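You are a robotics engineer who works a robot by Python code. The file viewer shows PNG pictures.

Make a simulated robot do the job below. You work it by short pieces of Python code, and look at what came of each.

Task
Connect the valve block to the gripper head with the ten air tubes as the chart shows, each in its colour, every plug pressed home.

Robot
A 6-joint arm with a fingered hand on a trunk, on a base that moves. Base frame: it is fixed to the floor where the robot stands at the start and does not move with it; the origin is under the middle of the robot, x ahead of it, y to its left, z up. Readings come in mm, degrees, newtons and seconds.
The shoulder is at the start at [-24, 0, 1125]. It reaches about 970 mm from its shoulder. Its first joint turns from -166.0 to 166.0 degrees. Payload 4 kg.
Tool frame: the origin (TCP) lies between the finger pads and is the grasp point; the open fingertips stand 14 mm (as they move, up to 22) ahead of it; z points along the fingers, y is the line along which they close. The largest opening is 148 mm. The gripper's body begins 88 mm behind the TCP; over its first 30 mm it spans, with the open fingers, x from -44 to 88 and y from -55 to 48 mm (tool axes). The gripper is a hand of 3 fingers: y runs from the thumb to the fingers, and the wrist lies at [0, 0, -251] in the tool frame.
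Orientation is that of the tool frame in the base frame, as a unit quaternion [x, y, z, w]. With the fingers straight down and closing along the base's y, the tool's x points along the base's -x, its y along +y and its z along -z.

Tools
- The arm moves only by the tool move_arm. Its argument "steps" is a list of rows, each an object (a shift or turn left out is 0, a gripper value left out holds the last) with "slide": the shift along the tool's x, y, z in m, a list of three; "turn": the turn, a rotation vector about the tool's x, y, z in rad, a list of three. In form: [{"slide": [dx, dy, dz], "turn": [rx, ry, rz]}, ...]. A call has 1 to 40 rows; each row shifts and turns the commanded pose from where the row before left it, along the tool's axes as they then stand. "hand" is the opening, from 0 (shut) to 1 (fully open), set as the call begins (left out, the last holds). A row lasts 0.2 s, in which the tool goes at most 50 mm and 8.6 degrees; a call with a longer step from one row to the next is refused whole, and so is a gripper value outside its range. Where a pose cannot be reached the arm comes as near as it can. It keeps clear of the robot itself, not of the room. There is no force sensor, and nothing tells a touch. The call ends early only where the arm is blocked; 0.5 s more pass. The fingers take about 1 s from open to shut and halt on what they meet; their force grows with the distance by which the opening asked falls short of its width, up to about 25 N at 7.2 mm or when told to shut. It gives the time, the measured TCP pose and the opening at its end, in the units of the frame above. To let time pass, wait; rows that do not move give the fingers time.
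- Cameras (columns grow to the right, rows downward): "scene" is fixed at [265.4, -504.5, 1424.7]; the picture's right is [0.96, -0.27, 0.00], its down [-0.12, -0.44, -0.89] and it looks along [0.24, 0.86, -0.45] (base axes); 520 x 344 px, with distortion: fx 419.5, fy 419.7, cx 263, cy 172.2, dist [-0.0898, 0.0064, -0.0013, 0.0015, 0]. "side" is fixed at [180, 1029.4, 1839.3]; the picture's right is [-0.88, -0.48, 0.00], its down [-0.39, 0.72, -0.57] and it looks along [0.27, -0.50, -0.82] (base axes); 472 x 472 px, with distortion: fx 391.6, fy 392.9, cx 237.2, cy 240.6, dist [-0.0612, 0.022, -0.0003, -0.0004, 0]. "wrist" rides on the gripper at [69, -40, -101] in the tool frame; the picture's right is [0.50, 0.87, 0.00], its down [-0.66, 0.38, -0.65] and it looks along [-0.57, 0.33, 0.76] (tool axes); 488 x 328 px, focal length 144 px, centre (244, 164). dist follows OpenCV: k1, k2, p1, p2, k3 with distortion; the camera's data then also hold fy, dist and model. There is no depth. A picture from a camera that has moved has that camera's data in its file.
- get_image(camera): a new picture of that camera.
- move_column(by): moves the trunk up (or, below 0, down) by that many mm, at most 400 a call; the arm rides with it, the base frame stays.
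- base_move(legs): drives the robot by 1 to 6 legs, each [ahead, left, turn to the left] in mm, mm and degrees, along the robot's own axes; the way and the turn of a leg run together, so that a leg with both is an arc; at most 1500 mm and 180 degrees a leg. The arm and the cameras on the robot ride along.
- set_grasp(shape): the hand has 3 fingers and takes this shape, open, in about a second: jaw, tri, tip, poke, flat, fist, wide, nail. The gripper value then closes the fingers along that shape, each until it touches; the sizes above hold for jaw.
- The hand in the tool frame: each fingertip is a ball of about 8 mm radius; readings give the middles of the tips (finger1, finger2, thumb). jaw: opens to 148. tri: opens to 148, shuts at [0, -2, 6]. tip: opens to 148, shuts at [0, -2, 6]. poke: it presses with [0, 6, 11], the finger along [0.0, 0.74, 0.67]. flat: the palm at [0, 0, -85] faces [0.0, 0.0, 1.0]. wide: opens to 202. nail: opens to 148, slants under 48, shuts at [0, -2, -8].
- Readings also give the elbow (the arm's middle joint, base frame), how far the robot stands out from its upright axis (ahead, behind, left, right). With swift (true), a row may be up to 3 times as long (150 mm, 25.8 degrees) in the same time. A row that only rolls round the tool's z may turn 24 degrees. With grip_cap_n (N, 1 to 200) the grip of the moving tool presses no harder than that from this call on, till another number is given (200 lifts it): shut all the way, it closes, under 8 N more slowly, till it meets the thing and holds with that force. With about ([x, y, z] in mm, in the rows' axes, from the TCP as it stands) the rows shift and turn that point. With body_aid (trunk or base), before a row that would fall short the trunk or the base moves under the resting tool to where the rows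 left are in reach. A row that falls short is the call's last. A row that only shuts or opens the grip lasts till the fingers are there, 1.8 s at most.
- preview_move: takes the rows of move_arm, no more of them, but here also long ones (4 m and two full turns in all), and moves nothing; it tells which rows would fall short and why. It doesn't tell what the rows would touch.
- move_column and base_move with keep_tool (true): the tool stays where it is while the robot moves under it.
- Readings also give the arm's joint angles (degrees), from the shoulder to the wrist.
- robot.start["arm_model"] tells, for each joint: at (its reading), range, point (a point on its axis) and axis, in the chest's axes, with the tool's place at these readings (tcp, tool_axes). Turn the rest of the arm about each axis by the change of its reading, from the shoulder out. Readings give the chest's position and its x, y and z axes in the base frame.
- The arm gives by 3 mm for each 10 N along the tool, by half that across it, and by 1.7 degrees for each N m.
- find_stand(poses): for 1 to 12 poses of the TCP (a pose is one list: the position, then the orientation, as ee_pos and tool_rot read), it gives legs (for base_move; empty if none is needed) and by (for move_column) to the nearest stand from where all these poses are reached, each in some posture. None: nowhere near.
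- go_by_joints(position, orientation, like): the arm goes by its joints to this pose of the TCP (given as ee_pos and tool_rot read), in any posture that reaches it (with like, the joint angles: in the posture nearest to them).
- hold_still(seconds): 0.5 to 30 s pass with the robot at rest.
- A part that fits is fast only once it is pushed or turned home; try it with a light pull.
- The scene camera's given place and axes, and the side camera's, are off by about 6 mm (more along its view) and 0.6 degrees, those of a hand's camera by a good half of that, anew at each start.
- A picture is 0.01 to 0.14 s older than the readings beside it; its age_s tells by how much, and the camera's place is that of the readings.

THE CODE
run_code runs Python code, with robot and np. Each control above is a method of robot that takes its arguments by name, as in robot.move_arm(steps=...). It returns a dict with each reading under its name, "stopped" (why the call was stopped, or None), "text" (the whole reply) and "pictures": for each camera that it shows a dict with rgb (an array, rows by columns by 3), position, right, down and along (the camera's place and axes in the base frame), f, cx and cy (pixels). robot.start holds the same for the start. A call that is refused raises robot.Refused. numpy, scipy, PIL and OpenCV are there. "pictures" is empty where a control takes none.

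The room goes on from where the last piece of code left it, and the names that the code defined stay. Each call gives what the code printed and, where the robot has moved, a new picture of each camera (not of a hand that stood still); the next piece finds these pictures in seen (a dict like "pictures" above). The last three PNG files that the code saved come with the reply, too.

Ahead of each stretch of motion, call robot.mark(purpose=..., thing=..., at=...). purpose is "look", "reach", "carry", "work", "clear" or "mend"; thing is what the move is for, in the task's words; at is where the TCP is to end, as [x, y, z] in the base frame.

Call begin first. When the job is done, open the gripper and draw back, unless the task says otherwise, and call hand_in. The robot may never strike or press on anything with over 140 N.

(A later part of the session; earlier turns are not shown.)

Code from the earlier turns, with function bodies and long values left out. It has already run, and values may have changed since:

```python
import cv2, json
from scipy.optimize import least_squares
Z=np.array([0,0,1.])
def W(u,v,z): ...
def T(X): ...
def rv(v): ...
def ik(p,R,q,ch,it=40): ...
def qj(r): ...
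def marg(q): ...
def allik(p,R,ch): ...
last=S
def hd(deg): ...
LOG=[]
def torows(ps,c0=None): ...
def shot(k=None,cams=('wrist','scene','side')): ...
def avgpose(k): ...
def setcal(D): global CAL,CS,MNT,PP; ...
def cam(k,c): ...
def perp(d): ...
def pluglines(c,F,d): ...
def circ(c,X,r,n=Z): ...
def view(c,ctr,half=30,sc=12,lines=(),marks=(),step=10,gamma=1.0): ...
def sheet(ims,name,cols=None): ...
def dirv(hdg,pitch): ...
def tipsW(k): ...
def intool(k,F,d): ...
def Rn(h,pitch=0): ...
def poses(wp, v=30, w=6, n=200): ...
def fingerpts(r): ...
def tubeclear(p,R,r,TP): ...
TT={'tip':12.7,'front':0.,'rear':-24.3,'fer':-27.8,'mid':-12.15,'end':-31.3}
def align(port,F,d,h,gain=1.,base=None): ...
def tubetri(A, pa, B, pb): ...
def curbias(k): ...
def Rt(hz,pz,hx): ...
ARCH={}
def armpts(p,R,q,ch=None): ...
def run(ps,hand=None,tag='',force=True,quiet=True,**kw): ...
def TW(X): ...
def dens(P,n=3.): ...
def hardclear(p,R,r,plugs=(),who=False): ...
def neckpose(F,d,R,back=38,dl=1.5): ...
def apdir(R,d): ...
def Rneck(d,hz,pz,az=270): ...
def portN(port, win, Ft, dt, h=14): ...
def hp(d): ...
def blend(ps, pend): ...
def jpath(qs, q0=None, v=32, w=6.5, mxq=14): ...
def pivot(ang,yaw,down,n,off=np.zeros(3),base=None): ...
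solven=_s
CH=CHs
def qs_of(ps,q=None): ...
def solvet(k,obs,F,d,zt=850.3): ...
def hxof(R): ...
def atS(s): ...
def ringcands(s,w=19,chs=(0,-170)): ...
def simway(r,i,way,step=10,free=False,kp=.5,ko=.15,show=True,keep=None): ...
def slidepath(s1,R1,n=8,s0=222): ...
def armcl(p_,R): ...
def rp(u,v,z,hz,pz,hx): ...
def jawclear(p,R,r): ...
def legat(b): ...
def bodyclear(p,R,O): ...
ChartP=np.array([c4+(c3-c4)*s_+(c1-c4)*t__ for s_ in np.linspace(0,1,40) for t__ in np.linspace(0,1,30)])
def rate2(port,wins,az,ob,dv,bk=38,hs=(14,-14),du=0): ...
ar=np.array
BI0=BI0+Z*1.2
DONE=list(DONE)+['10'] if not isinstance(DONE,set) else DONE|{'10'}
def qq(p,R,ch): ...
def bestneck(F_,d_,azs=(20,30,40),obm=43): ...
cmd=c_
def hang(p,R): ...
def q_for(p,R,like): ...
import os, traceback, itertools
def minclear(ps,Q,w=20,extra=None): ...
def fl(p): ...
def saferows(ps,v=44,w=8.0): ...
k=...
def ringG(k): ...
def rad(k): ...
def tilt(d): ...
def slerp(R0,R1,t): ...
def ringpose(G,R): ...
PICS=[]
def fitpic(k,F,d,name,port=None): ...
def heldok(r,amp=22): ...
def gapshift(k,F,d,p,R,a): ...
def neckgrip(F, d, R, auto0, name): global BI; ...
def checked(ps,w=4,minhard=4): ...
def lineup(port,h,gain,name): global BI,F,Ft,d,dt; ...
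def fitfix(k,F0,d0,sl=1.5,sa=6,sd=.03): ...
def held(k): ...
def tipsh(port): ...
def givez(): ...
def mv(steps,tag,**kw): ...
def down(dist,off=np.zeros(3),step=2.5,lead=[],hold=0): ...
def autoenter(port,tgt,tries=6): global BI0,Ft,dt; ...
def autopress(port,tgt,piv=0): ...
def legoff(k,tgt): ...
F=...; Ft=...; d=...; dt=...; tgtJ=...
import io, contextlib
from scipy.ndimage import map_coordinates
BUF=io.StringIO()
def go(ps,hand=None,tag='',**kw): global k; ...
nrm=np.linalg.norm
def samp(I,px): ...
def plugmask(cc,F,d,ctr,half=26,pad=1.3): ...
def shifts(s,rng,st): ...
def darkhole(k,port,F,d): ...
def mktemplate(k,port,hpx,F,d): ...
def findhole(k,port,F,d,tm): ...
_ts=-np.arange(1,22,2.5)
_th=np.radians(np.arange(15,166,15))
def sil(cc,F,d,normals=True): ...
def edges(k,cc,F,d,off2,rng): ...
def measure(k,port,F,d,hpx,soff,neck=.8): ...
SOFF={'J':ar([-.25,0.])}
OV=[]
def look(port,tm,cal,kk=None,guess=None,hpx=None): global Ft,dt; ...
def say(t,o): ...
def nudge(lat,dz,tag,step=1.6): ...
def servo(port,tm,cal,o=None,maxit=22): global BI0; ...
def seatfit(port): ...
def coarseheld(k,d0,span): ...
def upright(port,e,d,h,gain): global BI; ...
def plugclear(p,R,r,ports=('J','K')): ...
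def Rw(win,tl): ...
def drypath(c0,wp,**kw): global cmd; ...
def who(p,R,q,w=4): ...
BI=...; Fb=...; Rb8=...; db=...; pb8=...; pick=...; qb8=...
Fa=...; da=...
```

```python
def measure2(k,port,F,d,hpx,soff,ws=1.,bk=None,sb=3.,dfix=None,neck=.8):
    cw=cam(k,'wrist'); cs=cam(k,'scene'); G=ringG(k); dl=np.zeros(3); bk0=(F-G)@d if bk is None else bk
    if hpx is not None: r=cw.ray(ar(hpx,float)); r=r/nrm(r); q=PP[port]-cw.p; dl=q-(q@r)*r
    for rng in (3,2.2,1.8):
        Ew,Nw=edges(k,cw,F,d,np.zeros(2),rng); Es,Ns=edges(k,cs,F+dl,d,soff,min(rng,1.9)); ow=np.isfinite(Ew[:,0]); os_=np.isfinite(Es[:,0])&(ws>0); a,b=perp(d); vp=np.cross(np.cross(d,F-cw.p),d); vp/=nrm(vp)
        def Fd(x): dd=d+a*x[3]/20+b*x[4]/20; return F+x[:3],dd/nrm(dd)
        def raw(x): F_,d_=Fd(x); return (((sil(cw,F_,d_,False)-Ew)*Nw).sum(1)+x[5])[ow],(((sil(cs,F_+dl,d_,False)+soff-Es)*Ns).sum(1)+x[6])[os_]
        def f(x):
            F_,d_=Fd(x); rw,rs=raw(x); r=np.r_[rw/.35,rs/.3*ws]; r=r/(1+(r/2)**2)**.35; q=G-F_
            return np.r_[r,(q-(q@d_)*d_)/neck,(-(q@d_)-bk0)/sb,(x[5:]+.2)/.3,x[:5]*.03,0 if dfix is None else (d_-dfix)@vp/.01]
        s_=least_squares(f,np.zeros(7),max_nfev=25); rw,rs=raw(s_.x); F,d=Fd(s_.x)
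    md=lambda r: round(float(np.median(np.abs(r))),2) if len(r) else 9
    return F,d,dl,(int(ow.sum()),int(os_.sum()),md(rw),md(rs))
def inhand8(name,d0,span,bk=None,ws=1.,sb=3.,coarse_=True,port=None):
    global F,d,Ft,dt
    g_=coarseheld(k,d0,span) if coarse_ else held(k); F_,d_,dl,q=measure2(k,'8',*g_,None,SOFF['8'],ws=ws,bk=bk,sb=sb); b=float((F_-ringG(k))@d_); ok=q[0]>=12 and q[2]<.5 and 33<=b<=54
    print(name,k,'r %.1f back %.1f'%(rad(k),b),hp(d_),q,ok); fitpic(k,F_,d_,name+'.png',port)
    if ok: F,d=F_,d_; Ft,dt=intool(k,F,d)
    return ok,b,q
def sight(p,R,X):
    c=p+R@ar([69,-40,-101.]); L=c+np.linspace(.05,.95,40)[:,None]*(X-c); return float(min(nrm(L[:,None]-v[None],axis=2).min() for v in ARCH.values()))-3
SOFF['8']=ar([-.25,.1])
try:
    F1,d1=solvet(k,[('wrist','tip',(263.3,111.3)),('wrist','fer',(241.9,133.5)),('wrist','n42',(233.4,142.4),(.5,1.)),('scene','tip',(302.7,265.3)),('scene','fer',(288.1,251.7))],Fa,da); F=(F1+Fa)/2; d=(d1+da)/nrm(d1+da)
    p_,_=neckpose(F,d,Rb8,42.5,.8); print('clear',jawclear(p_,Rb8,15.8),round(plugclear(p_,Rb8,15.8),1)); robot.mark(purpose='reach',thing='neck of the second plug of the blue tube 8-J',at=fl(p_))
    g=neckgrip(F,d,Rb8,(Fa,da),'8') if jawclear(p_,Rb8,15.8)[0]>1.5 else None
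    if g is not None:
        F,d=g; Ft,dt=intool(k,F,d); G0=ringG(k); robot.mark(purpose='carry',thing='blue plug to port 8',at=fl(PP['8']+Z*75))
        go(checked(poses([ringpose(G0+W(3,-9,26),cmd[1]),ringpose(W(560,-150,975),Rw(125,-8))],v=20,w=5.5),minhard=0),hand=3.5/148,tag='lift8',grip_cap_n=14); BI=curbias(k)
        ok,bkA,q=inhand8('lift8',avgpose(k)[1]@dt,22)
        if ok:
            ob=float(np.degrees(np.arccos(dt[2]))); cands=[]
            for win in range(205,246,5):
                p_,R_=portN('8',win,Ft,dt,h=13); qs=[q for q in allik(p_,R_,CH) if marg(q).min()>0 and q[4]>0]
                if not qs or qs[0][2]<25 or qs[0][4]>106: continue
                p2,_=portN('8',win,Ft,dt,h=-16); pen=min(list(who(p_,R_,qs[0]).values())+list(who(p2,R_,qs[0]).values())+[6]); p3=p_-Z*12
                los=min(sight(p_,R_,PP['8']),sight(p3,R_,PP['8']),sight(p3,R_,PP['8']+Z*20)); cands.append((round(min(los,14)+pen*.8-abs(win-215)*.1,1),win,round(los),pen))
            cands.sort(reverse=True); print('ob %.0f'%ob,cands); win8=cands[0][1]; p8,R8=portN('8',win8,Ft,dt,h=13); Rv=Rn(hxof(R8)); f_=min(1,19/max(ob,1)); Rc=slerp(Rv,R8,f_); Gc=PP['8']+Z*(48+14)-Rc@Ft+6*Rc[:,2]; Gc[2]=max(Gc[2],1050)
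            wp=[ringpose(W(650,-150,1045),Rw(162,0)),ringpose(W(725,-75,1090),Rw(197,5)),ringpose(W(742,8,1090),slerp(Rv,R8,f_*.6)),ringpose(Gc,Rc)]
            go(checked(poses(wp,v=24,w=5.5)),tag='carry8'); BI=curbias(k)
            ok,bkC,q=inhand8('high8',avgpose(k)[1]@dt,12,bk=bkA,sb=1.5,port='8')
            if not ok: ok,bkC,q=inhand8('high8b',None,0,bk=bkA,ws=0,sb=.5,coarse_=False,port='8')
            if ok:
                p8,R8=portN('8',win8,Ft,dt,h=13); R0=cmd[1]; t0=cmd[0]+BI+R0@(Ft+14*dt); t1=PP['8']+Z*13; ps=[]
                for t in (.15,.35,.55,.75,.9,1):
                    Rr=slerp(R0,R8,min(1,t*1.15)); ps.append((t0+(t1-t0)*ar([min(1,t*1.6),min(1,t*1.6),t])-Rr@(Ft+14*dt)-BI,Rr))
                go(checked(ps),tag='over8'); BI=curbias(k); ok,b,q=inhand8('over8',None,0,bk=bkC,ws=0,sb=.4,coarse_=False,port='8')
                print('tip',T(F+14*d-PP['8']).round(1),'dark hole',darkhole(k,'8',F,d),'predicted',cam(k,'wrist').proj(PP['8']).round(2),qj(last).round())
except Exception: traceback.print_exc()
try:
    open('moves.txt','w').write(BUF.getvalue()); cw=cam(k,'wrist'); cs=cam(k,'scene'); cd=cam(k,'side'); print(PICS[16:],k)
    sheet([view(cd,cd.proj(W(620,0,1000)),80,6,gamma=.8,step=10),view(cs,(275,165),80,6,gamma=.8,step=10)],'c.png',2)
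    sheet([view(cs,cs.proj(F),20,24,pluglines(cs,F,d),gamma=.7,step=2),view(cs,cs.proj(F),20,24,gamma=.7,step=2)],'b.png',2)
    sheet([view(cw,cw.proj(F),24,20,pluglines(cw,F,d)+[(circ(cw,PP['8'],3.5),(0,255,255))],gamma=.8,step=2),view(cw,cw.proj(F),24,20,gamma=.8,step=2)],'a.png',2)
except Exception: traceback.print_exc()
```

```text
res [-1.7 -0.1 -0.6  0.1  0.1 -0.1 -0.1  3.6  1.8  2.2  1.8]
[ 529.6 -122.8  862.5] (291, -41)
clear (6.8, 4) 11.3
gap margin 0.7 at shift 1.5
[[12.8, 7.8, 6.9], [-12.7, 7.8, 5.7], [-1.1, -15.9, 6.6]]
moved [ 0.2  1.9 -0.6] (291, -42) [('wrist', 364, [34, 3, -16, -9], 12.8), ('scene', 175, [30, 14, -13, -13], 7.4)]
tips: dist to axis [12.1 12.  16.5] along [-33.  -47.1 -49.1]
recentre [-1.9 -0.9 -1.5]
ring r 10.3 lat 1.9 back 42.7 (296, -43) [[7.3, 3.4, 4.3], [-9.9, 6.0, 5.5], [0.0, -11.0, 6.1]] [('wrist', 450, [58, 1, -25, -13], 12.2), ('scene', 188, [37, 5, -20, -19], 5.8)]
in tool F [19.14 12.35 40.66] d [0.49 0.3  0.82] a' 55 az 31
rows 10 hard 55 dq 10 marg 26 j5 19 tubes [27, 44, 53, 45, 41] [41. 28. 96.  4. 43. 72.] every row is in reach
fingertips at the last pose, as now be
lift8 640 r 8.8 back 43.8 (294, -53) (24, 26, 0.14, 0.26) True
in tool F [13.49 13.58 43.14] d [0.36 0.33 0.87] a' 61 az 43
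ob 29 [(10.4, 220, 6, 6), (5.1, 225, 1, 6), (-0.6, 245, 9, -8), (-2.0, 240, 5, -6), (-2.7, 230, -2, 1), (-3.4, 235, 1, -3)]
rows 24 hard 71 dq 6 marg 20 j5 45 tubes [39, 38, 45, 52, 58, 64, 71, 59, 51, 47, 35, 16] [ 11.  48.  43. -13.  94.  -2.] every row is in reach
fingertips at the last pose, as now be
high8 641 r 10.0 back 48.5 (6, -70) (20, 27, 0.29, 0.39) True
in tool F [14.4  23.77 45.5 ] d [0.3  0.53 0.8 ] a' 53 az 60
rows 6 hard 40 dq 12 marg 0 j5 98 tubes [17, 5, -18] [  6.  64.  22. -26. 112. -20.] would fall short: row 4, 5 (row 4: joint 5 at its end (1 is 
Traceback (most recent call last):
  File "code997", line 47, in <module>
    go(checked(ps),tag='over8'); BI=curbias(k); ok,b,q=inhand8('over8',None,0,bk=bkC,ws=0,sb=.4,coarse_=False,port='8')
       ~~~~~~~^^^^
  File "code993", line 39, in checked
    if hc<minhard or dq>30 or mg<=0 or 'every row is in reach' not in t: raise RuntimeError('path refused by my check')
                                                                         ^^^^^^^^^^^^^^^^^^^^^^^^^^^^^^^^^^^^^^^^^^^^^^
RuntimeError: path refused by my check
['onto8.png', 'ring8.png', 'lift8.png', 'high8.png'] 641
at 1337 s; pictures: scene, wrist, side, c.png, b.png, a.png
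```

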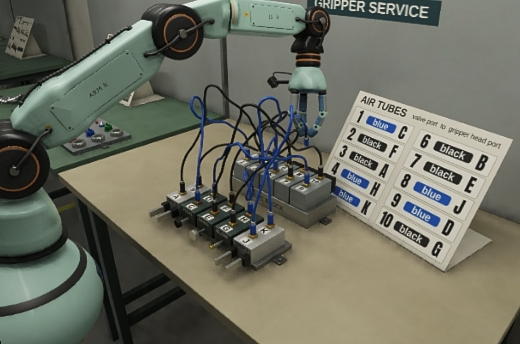

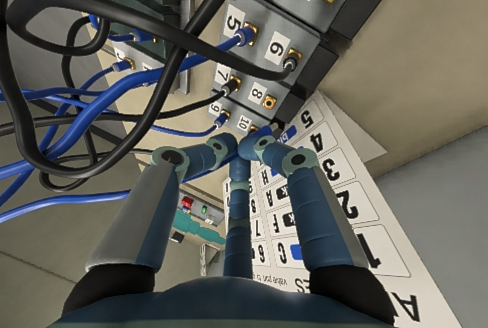

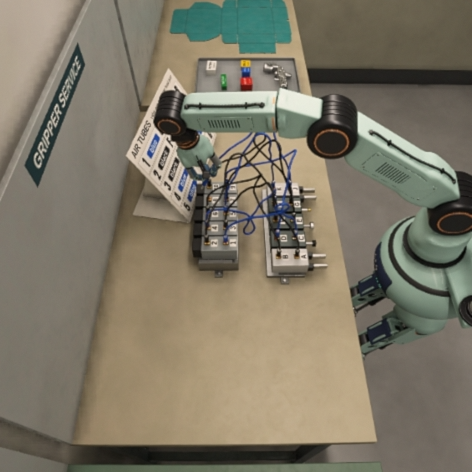

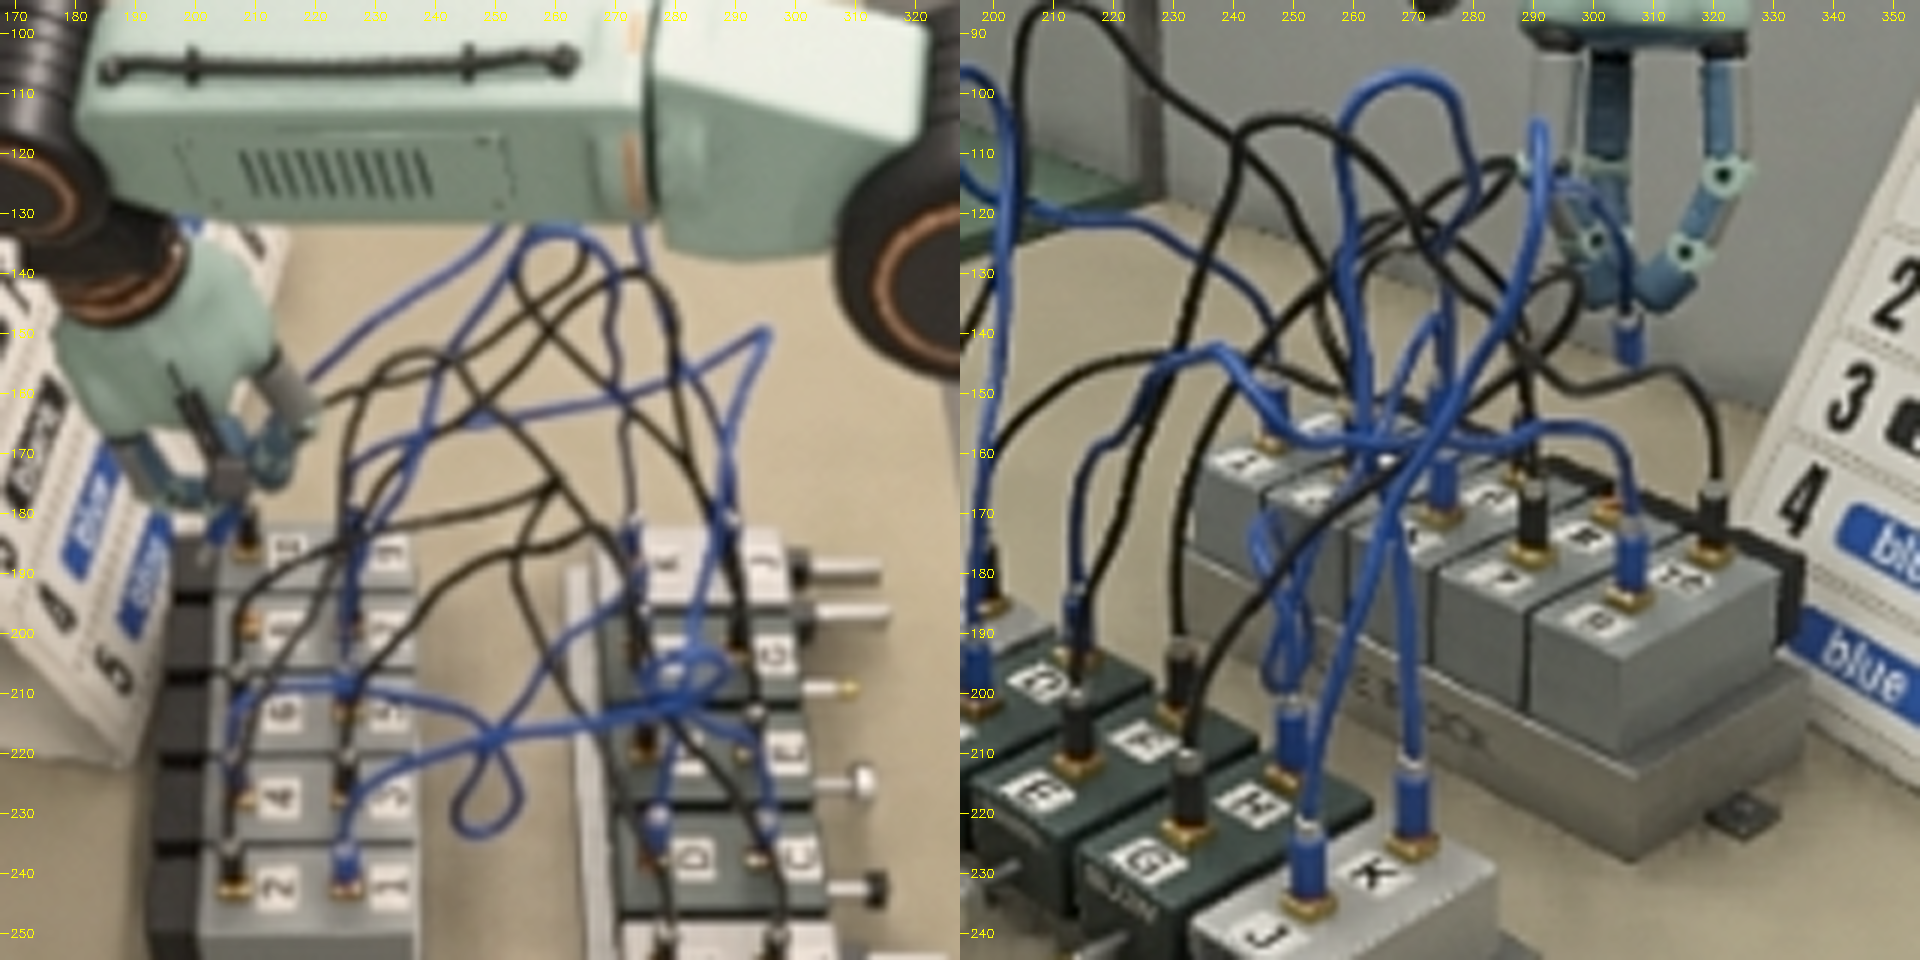

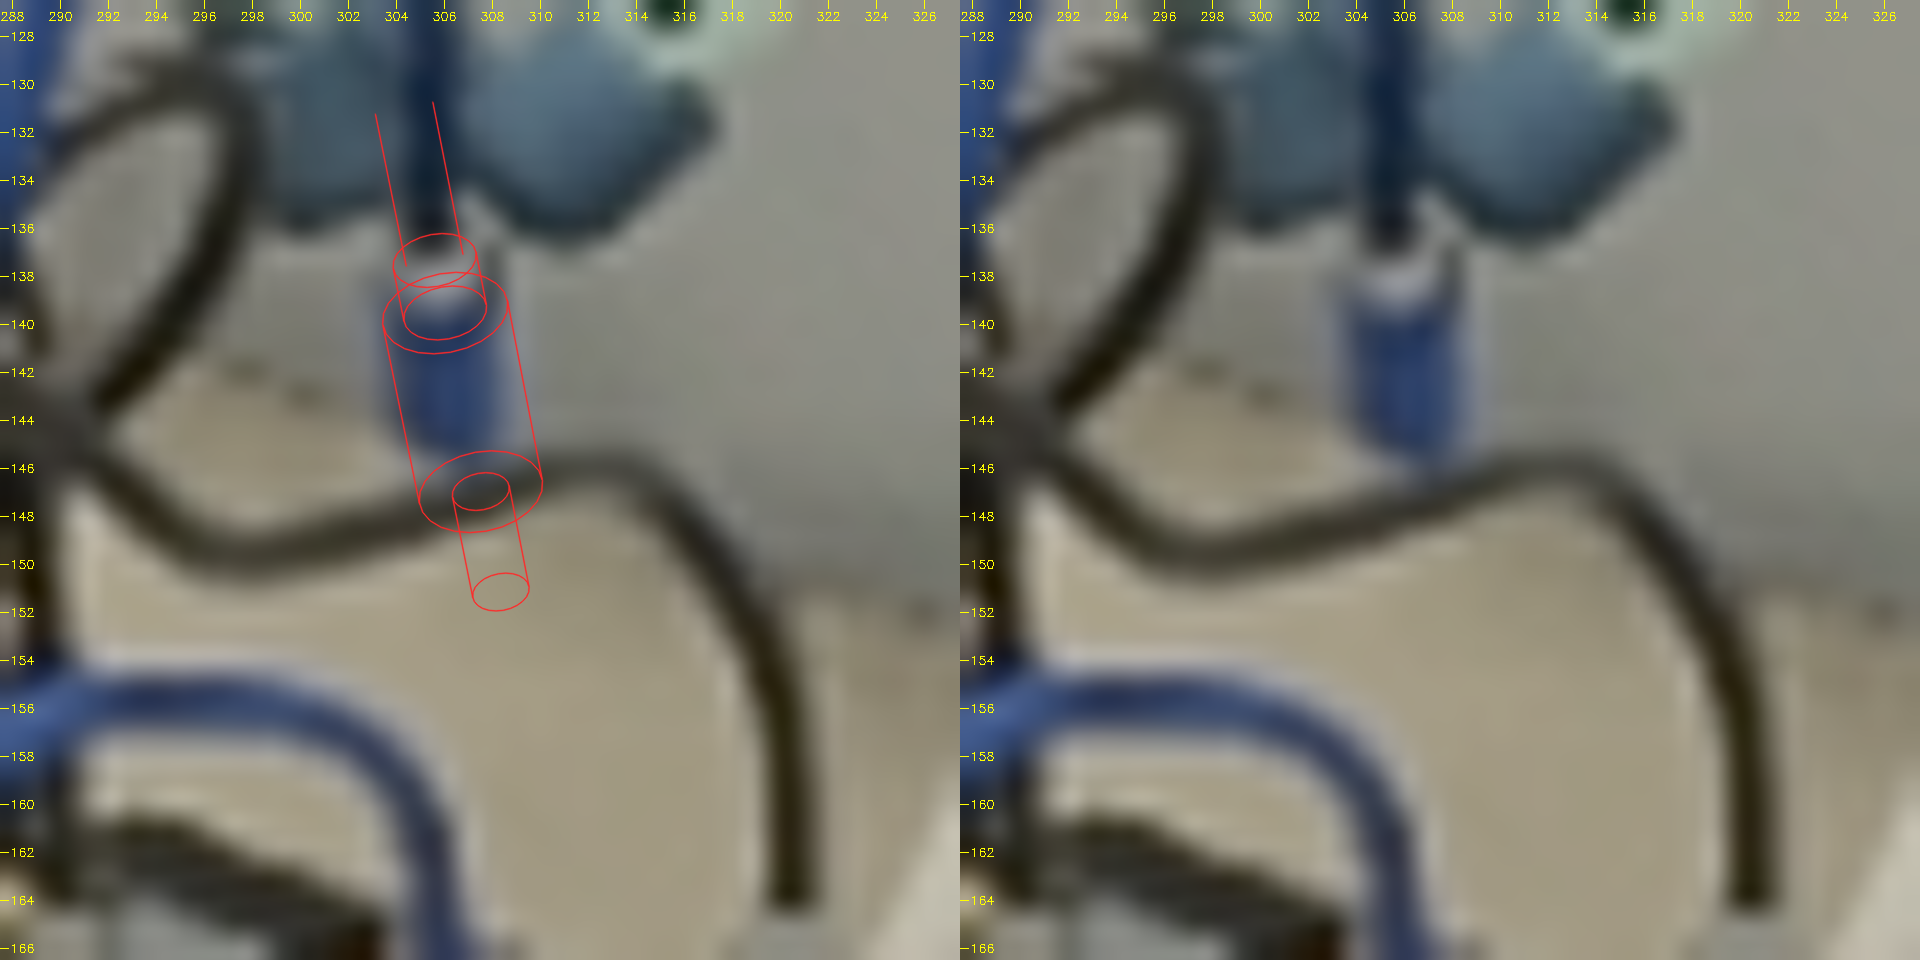

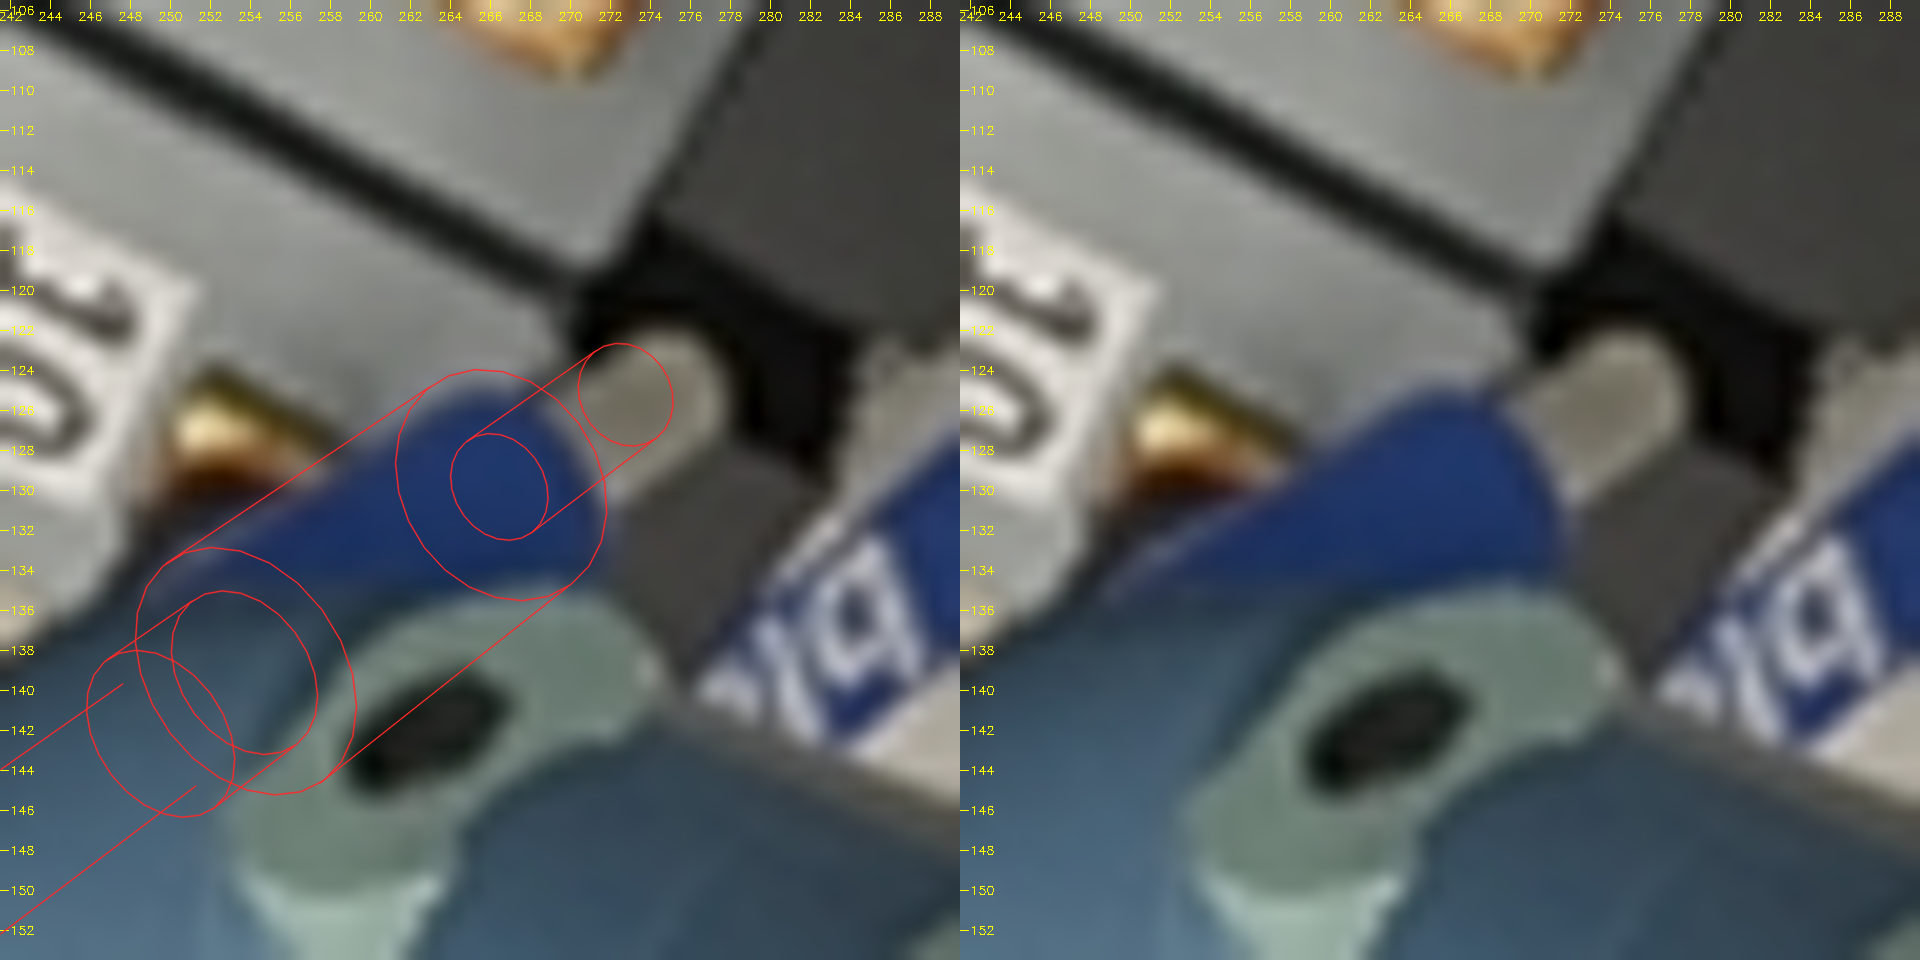

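```python
_c5=cam(597,'scene'); _dk=_c5.rgb.astype(float).mean(2)<75; _dk[153:]=False; BGM=cv2.GaussianBlur(((blu(_c5)>12)|_dk).astype(np.float32),(0,0),.9).astype(float)
def archmask(cc,port='8'):
    M=np.zeros(cc.rgb.shape[:2],np.uint8); v=PP[port]-cc.p; D=nrm(v); v=v/D; e=np.cross(v,Z); e/=nrm(e)
    for n,A in ARCH.items():
        dep=(A-cc.p)@v; lat=nrm(A-cc.p-np.outer(dep,v),axis=1)
        for X in A[(dep>25)&(dep<D-15)&(lat<45)]:
            c=cc.proj(X); rr=nrm(cc.proj(X+e*(9. if X[2]<PP[port][2]+27 else 6.))-c); cv2.circle(M,(int(round(c[0])),int(round(c[1]))),int(np.ceil(rr)),1,-1)
    I=cc.rgb.astype(float); dark=((I.mean(2)<85)&(blu(cc)<14)&(M>0)).astype(np.uint8); return 1.-cv2.dilate(dark,np.ones((3,3),np.uint8))
if 'plugmask0' not in globals(): plugmask0=plugmask
def plugmask(cc,F,d,ctr,half=26,pad=1.3): return plugmask0(cc,F,d,ctr,half,pad)*archmask(cc)
def measure3(k,port,F,d,hpx,ws=.7,bk=43.8,sb=.5,dfix=None,obs=(),seat=False):
    cw=cam(k,'wrist'); cs=cam(k,'scene'); tw=tipsW(k); G=tw.mean(0); dl=np.zeros(3); soff=SOFF[port]; AM=archmask(cw,port)
    if hpx is not None: r=cw.ray(ar(hpx,float)); r=r/nrm(r); q=PP[port]-cw.p; dl=q-(q@r)*r
    for rng in (3,2.4,2,1.8):
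        Ew,Nw=edges(k,cw,F,d,np.zeros(2),rng); Es,Ns=edges(k,cs,F+dl,d,soff,1.6); ow=np.isfinite(Ew[:,0])&(samp(AM,sil(cw,F,d,False))>.5); os_=np.isfinite(Es[:,0])&(samp(BGM,sil(cs,F+dl,d,False)+soff)<.15)&(ws>0)
        a,b=perp(d); vp=np.cross(np.cross(d,F-cw.p),d); vp/=nrm(vp)
        def Fd(x): dd=d+a*x[3]/20+b*x[4]/20; return F+x[:3],dd/nrm(dd)
        def raw(x): F_,d_=Fd(x); return (((sil(cw,F_,d_,False)-Ew)*Nw).sum(1)+x[5])[ow],(((sil(cs,F_+dl,d_,False)+soff-Es)*Ns).sum(1)+x[6])[os_]
        def f(x):
            F_,d_=Fd(x); rw,rs=raw(x); r=np.r_[rw/.35,rs/.3*ws]; r=r/(1+(r/2)**2)**.35
            if seat: pr_=np.r_[(F_+dl-PP[port])[:2]/.6,d_[:2]/.03]
            else:
                q=tw-F_; ds=nrm(q-np.outer(q@d_,d_),axis=1); g=G-F_; pr_=np.r_[(ds-ds.mean())/.7,(g-(g@d_)*d_)/2.,(-(g@d_)-bk)/sb,0 if dfix is None else (d_-dfix)@vp/.025]
            ob_=[((cw if c=='wrist' else cs).proj(F_+d_*TT[n])+(0 if c=='wrist' else soff)-ar(px))/ar(sg) for c,n,px,sg in obs]
            return np.r_[r,pr_,(x[5]+.3)/.2,(x[6]+.23)/.15,x[:5]*.03,np.ravel(ob_)]
        s_=least_squares(f,np.zeros(7),max_nfev=25); rw,rs=raw(s_.x); F,d=Fd(s_.x)
    md=lambda r: round(float(np.median(np.abs(r))),2) if len(r) else 0
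    return F,d,dl,(int(ow.sum()),int(os_.sum()),md(rw),md(rs))
def overlay(j,F,d,dl,port):
    try:
        cw=cam(j,'wrist'); cs=cam(j,'scene'); c=cw.proj(F+8*d); im=np.vstack([view(cw,c,16,12,pluglines(cw,F,d)+[(circ(cw,PP[port]-dl,3.5),(0,255,255))],gamma=.8,step=4),view(cw,c,16,12,gamma=.8,step=4),view(cs,cs.proj(F),12,16,[l+SOFF[port] for l in pluglines(cs,F+dl,d)],gamma=.7,step=4),view(cs,cs.proj(F),12,16,gamma=.7,step=4)]); cv2.putText(im,'%d %s'%(j,tagof(j)),(40,40),0,.7,(255,255,255),2); OV.append(im)
    except Exception: pass
def look3(port,tm,dfix=None,hpx=None,guess=None):
    global Ft,dt
    Fh,dh=guess or held(k); hq=None
    if hpx is None and tm is not None:
        hpx,cost,fr=findhole(k,port,Fh,dh,tm); hq=(round(cost),round(fr,2))
        if fr<.15 or cost>75: hpx=None
    F,d,dl,q=measure3(k,port,Fh,dh,hpx,bk=BK8,sb=.6 if dfix is None else 2.,dfix=dfix); cw=cam(k,'wrist'); tip=F+14*d; px=cw.proj(tip); hole=PP[port]-dl; z=tip[2]-hole[2]-CAL8[0]; fpx=cw.proj(F); ok=q[0]>=8 and q[2]<.55 and hpx is not None
    e=cw.onz(px+CAL8[1],hole[2]+z)-hole; m0=cw.onz(px+CAL8[1],hole[2])-hole; up=cw.proj(hole+Z*10)-cw.proj(hole); up/=nrm(up); vw=(cw.p-hole)*[1,1,0]
    if q[0]>=8 and q[2]<.55: p,R=avgpose(k); Ft=R.T@(F-p); dt=R.T@d
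    overlay(k,F,d,dl,port); return dict(e=e,m0=m0,F=F,d=d,px=px,fpx=fpx,q=q,hq=hq,ok=ok,hpx=hpx,back=float((F-ringG(k))@d),D=float((fpx-cw.proj(hole))@up),vw=vw/nrm(vw),hole=hole)
def say3(t,o): print(k,t,'e',T(o['e']).round(1).tolist(),'m0',T(o['m0'])[:2].round(1).tolist(),hp(o['d']),'bk%.1f D%.1f pb%.2f'%(o['back'],o['D'],o.get('pb',0)),str(o['q']).replace(' ',''),o['hq'])
class Lost(Exception): pass
def servo3(port,tm,o):
    global BI0
    k0=k; hv=None
    try:
        for rnd,dith in enumerate((0,.8,-.8,0)):
            if k-k0>34: break
            robot.mark(purpose='work' if rnd==0 else 'mend',thing='plug into port '+port,at=fl(cmd[0]-Z*12)); nfix=0; hv=None
            for _ in range(6):
                o=o or look3(port,tm); say3('air',o); h=o['e'][2]; m=o['e']*[1,1,0]; tau=tilt(o['d'])
                if not o['ok'] or nrm(m)>14 or h>22 or tau>21: raise Lost()
                xh=o['d']*[1,1,0]/max(nrm(o['d'][:2]),1e-6) if tau>=5 else np.cross(o['vw'],Z); yh=np.cross(Z,xh); ay=yh*dith; mm=m-ay+(.9*xh if tau>=5 else 0); BI0=curbias(k); ref=o
                if h>5.5: nudge(-mm,3.4-h,'near'+port,2.6)
                elif nrm(mm)>.65 and nfix<2: nudge(-mm*.9,max(2.,h-1.1)-h,'near'+port); nfix+=1
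                else: break
                o=None
            if o is None: raise Lost()
            ax=(ref['fpx']-ref['px'])/nrm(ref['fpx']-ref['px']); dfx=[ref['d']]
            def C(t,guess=None):
                o=look3(port,tm,dfix=dfx[0],guess=guess); o['pb']=float((o['fpx']-ref['fpx'])@ax); say3('%s hv%.1f g%.1f'%(t,hv,givez()),o)
                if not o['ok']: raise Lost()
                return o
            nudge(-mm*.7,-1.8-h,'touch'+port); hv=-1.8; o=C('touch')
            for _ in range(2):
                if o['pb']<.2: nudge(0*Z,-1.2,'touch'+port); hv-=1.2; o=C('touch')
            hc=hv+o['pb']/.33 if o['pb']>=.2 else None; good=True
            def off_rim(o):
                r=o['m0']-ay; al=r@o['vw']; lt=r-al*o['vw']; return nrm(lt)>.9 or not -.9<al<.9+.9*max(0,min(-hv,2.5))
            if tau>=5:
                my=float((o['m0']-ay)@yh); al=float((o['m0']-ay)@o['vw'])
                if abs(my)>.8 and o['pb']>=.2 and (al<0 or hv>-2.5): s=-yh*(my+.4*np.sign(my)); mv([s*.5,s],'feel'+port); o=C('feel')
                mv([xh*a-Z*b for a,b in ((1,0),(2.2,.1),(3.5,.3),(5,.5))],'right'+port); hv-=.5; Fh,dh=held(k); G=ringG(k); gs_=[]
                for fr_ in (0,.5,1):
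                    dd=Fh+14*dh-xh*4*fr_-G; d0=Fh+14*dh-G; d2=dh+dd/nrm(dd)-d0/nrm(d0); d2/=nrm(d2); gs_.append((Fh+14*dh-xh*4*fr_-14*d2,d2))
                o=C('catch',gs_[1])
                if o['m0']@xh>2.6 or nrm(o['m0'])>5: good=False
                elif tilt(o['d'])>3:
                    s=o['d']*[1,1,0]*(BK8+14)*1.05; tip0=o['F']+14*o['d']; n=max(3,int(np.ceil(nrm(s)/2))); go(pivot(4,0,.6,n,s),tag='right'+port); hv-=.6; dfx[0]=-Z; o=C('upright',(tip0+Z*13.5,-Z)); good=nrm(o['m0'])<5 and tilt(o['d'])<8
                else: dfx[0]=o['d']
            else:
                for _ in range(3):
                    if not (off_rim(o) and nrm(o['m0'])<3.5): break
                    dz=float(np.clip((o['pb']-.5)/.33,-.6,max(0,-1.-hv))); hv+=dz; r=o['m0']-ay; s=-r*(1+.5/max(nrm(r),.4)); mv([Z*dz,Z*dz+s*.5,Z*dz+s],'feel'+port); o=C('feel')
                good=nrm(o['m0'])<3.5
            if good:
                if hv>-3.7: nudge(0*Z,-4.3-hv,'in'+port); hv=-4.3; o=C('in')
                D1=o['D']; nudge(0*Z,-3.2,'in'+port); hv-=3.2; o=C('in'); dD=D1-o['D']
                if dD>=1.2 and nrm(o['e'][:2])<4: return o
                if dD>.4 and givez()<4.6:
                    D1=o['D']; nudge(0*Z,-2.6,'in'+port); hv-=2.6; o=C('in')
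                    if D1-o['D']>.8 and nrm(o['e'][:2])<4: return o
            if hc is not None: CAL8[0]+=.6*float(np.clip(hc,-2,2))
            nudge(0*Z,4.3-hv,'up'+port,2.6); hv=None; o=None
        look3(port,tm)
    except Lost:
        print('lost sight')
        if hv is not None: nudge(0*Z,4.3-hv,'up'+port,2.6); look3(port,tm)
    return None
def seatfit(port):
    try:
        hpx,cost,fr=findhole(k,port,PP[port],-Z,tm8); hpx=hpx if fr>.15 and cost<70 else None; best=None
        for s in (1.,5.):
            r=measure3(k,port,PP[port]+Z*s,-Z,hpx,ws=.4,seat=True)
            if best is None or r[3][0]-8*r[3][2]>best[3][0]-8*best[3][2]: best=r
        F_,d_,dl,q=best; overlay(k,F_,d_,dl,port); print('  seat fit',q,round(cost),round(fr,2)); return float((F_+dl)[2]-PP[port][2])-.6
    except Exception: traceback.print_exc(); return 0.
def finish8():
    global BI
    robot.mark(purpose='clear',thing='plug in port 8',at=fl(W(620,-215,1160))); mv([-Z*2,-Z*3,-Z*3,-Z*3],'open8',hand=25/148); BI=curbias(k); G0=ringG(k); R0=cmd[1]; hx=hxof(R0); Rv=Rn(hx); ps=None
    for lean in (0,8,16):
        wp=[ringpose(G0+hd(35)*17+Z*14,slerp(R0,Rv,.2)),ringpose(G0+hd(25)*28+Z*60,slerp(R0,Rv,.6+lean/40)),ringpose(W(755,-10,1120),Rt(345,-88+lean,hx)),ringpose(W(715,-130,1145),Rt(330,-76+lean,hx)),ringpose(W(620,-215,1160),Rt(320,-80,hx))]
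        try: ps=checked(poses(wp,v=26,w=5.5),w=25,minhard=0); break
        except RuntimeError: pass
    if ps is None: ps=checked(poses(wp[:2],v=20,w=5),w=25,minhard=0); go(ps,tag='off8'); return
    i=next(i for i,(p_,R_) in enumerate(ps) if T(p_+BI)[1]<-110); go(ps[:i+1],tag='off8'); go(ps[i+1:],hand=.6,tag='clear8'); print('drawn back',T(ringG(k)).round())
OV=[]; fin=False
try:
    BI=curbias(k); p_,R_=avgpose(k); dg=ar([.42,.45,.79]); dg/=nrm(dg)
    F,d,dl,q=measure3(k,'8',p_+R_@ar([17.5,19.3,40.2]),R_@dg,None,ws=0,bk=43.6,sb=1.2,obs=[('wrist','tip',(274.6,125.2),(.4,.4)),('scene','fer',(305.5,137.8),(.3,.7)),('scene','mid',(305.9,141.9),(.25,.7))]); BK8=float((F-ringG(k))@d); Ft,dt=intool(k,F,d); overlay(k,F,d,dl,'8'); print('back %.1f'%BK8,hp(d),q)
    F2,d2,_,q2=measure3(k,'8',F,d,None,ws=0,bk=BK8,sb=.6); CAL8=[0.,np.clip(ar([274.6,125.2])-cam(k,'wrist').proj(F2+14*d2),-1.2,1.2)*.8]; print('cal',CAL8,q2)
    ob=float(np.degrees(np.arccos(dt[2]))); tt=Ft+14*dt; cands=[]
    for win in range(205,246,5):
        R8=portN('8',win,Ft,dt)[1]; axr=np.cross(R8[:,2],-Z); axr/=nrm(axr)
        for tau in (0,3,6,8,10,12,14,16):
            R1=rv(axr*np.radians(tau))@R8; p1=PP['8']+Z*13-R1@tt; R2=rv(axr*np.radians(4 if tau>=5 else 0))@R1; p2=PP['8']+Z*(BK8+11)-6*R2[:,2]; R3=rv(axr*np.radians(8))@R2; p3=PP['8']+Z*37-6*R3[:,2]; pen=6; qq_=[]
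            for pp_,RR_ in ((p1,R1),(p2,R2),(p3,R3)):
                qs=[q for q in allik(pp_,RR_,CH) if marg(q).min()>0 and q[4]>0]
                if not qs or qs[0][2]<23 or qs[0][4]>107: pen=None; break
                pen=min([pen]+list(who(pp_,RR_,qs[0]).values())); qq_.append(qs[0])
            if pen is None: continue
            los=min(sight(p1,R1,PP['8']),sight(p1-Z*11,R1,PP['8']),sight(p2,R2,PP['8']),sight(p2,R2,PP['8']+Z*18)); cands.append((round(min(los,7)*1.3+min(pen,3)*.5-tau*.55-abs(win-215)*.06,1),win,tau,round(los),pen,R1))
    cands.sort(key=lambda c:-c[0]); print('ob %.0f'%ob,[c[:5] for c in cands[:7]]); ps=None
    for c in cands[:5]:
        R0=cmd[1]; t0=cmd[0]+BI+R0@tt; t1=PP['8']+Z*13; rows=[]
        for t in (.12,.3,.5,.7,.88,1): Rr=slerp(R0,c[5],t); rows.append((t0+(t1-t0)*ar([min(1,t*1.3),min(1,t*1.3),t])-Rr@tt-BI,Rr))
        try: ps=checked(rows); break
        except RuntimeError: pass
    robot.mark(purpose='carry',thing='blue plug to port 8',at=fl(ps[-1][0])); go(ps,tag='over8'); BI=curbias(k)
    Fh,dh=held(k); Fh,dh=measure3(k,'8',Fh,dh,None,ws=0,bk=BK8,sb=.6)[:2]; hpx,sc=darkhole(k,'8',Fh,dh); err=nrm(hpx-cam(k,'wrist').proj(PP['8'])); print('hole',hpx.round(2),round(sc),'off %.1f'%err); o=look3('8',None,hpx=hpx,guess=(Fh,dh)); fitpic(k,o['F'],o['d'],'over8.png','8'); kover=k
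    if sc>28 and err<3.6:
        tm8=mktemplate(k,'8',hpx,o['F'],o['d']); print('template',len(tm8[0])); o=servo3('8',tm8,o)
        if o is not None:
            tgt8=PP['8']+.7*(o['hole']-PP['8'])*[1,1,0]
            if autopress('8',tgt8,piv=float(np.clip(tilt(cmd[1][:,2])-18,0,10)) if tilt(cmd[1][:,2])>21 else 0):
                DONE.append('8') if isinstance(DONE,list) else DONE.add('8')
                finish8(); fin=True; print('8 done')
    else: say3('stop',o)
except Exception: traceback.print_exc()
def finalpics():
    cs=cam(k,'scene'); cd=cam(k,'side'); ims=[]
    for n in [str(i) for i in range(1,11)]+list('ABCDEFGHJK'):
        im=view(cs,cs.proj(PP[n]+Z*12),12,16,pluglines(cs,PP[n],-Z),gamma=.7,step=10); cv2.putText(im,n,(40,50),0,1.2,(255,255,0),3); ims.append(im)
    sheet(ims,'ports.png',5); sheet([view(cd,cd.proj(W(620,80,1000)),80,6,gamma=.8,step=10),view(cs,(255,165),96,5,gamma=.8,step=10)],'c.png',2)
try:
    open('moves.txt','w').write(BUF.getvalue()); print(PICS[20:],k,'ov',len(OV))
    for n in range(0,len(OV),5): sheet(OV[n:n+5],'ow%d.png'%(n//5),5)
    finalpics(); sheet(OV[-5:],'a.png',5)
except Exception: traceback.print_exc()
```

```text
in tool F [15.95 22.32 40.24] d [0.42 0.54 0.73] a' 47 az 52
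back 44.2 (24, -65) (19, 0, 0.14, 0)
cal [0.0, array([0.2 , 0.39])] (19, 0, 0.19, 0)
ob 43 [(2.1, 240, 0, 8, -11), (1.5, 210, 16, 8, 6), (1.4, 240, 3, 8, -9), (1.3, 240, 6, 8, -6), (0.1, 215, 14, 5, 6), (0.1, 240, 8, 7, -5), (0.1, 245, 3, 8, -11)]
rows 6 hard 28 dq 5 marg 17 j5 95 tubes [15, 21, 8] [  1.  56.  42. -37.  97. -20.] every row is in reach
fingertips at the last pose, as now be
hole [279.96 120.31] 62 off 0.9
template 521
642 air e [23.8, -25.3, 22.5] m0 [33.1, -52.2] (309, -53) bk44.2 D36.3 pb0.00 (0,0,0,0) None
lost sight
['over8.png'] 642 ov 2
at 1339 s; pictures: scene, wrist, side, ports.png, c.png, a.png
```

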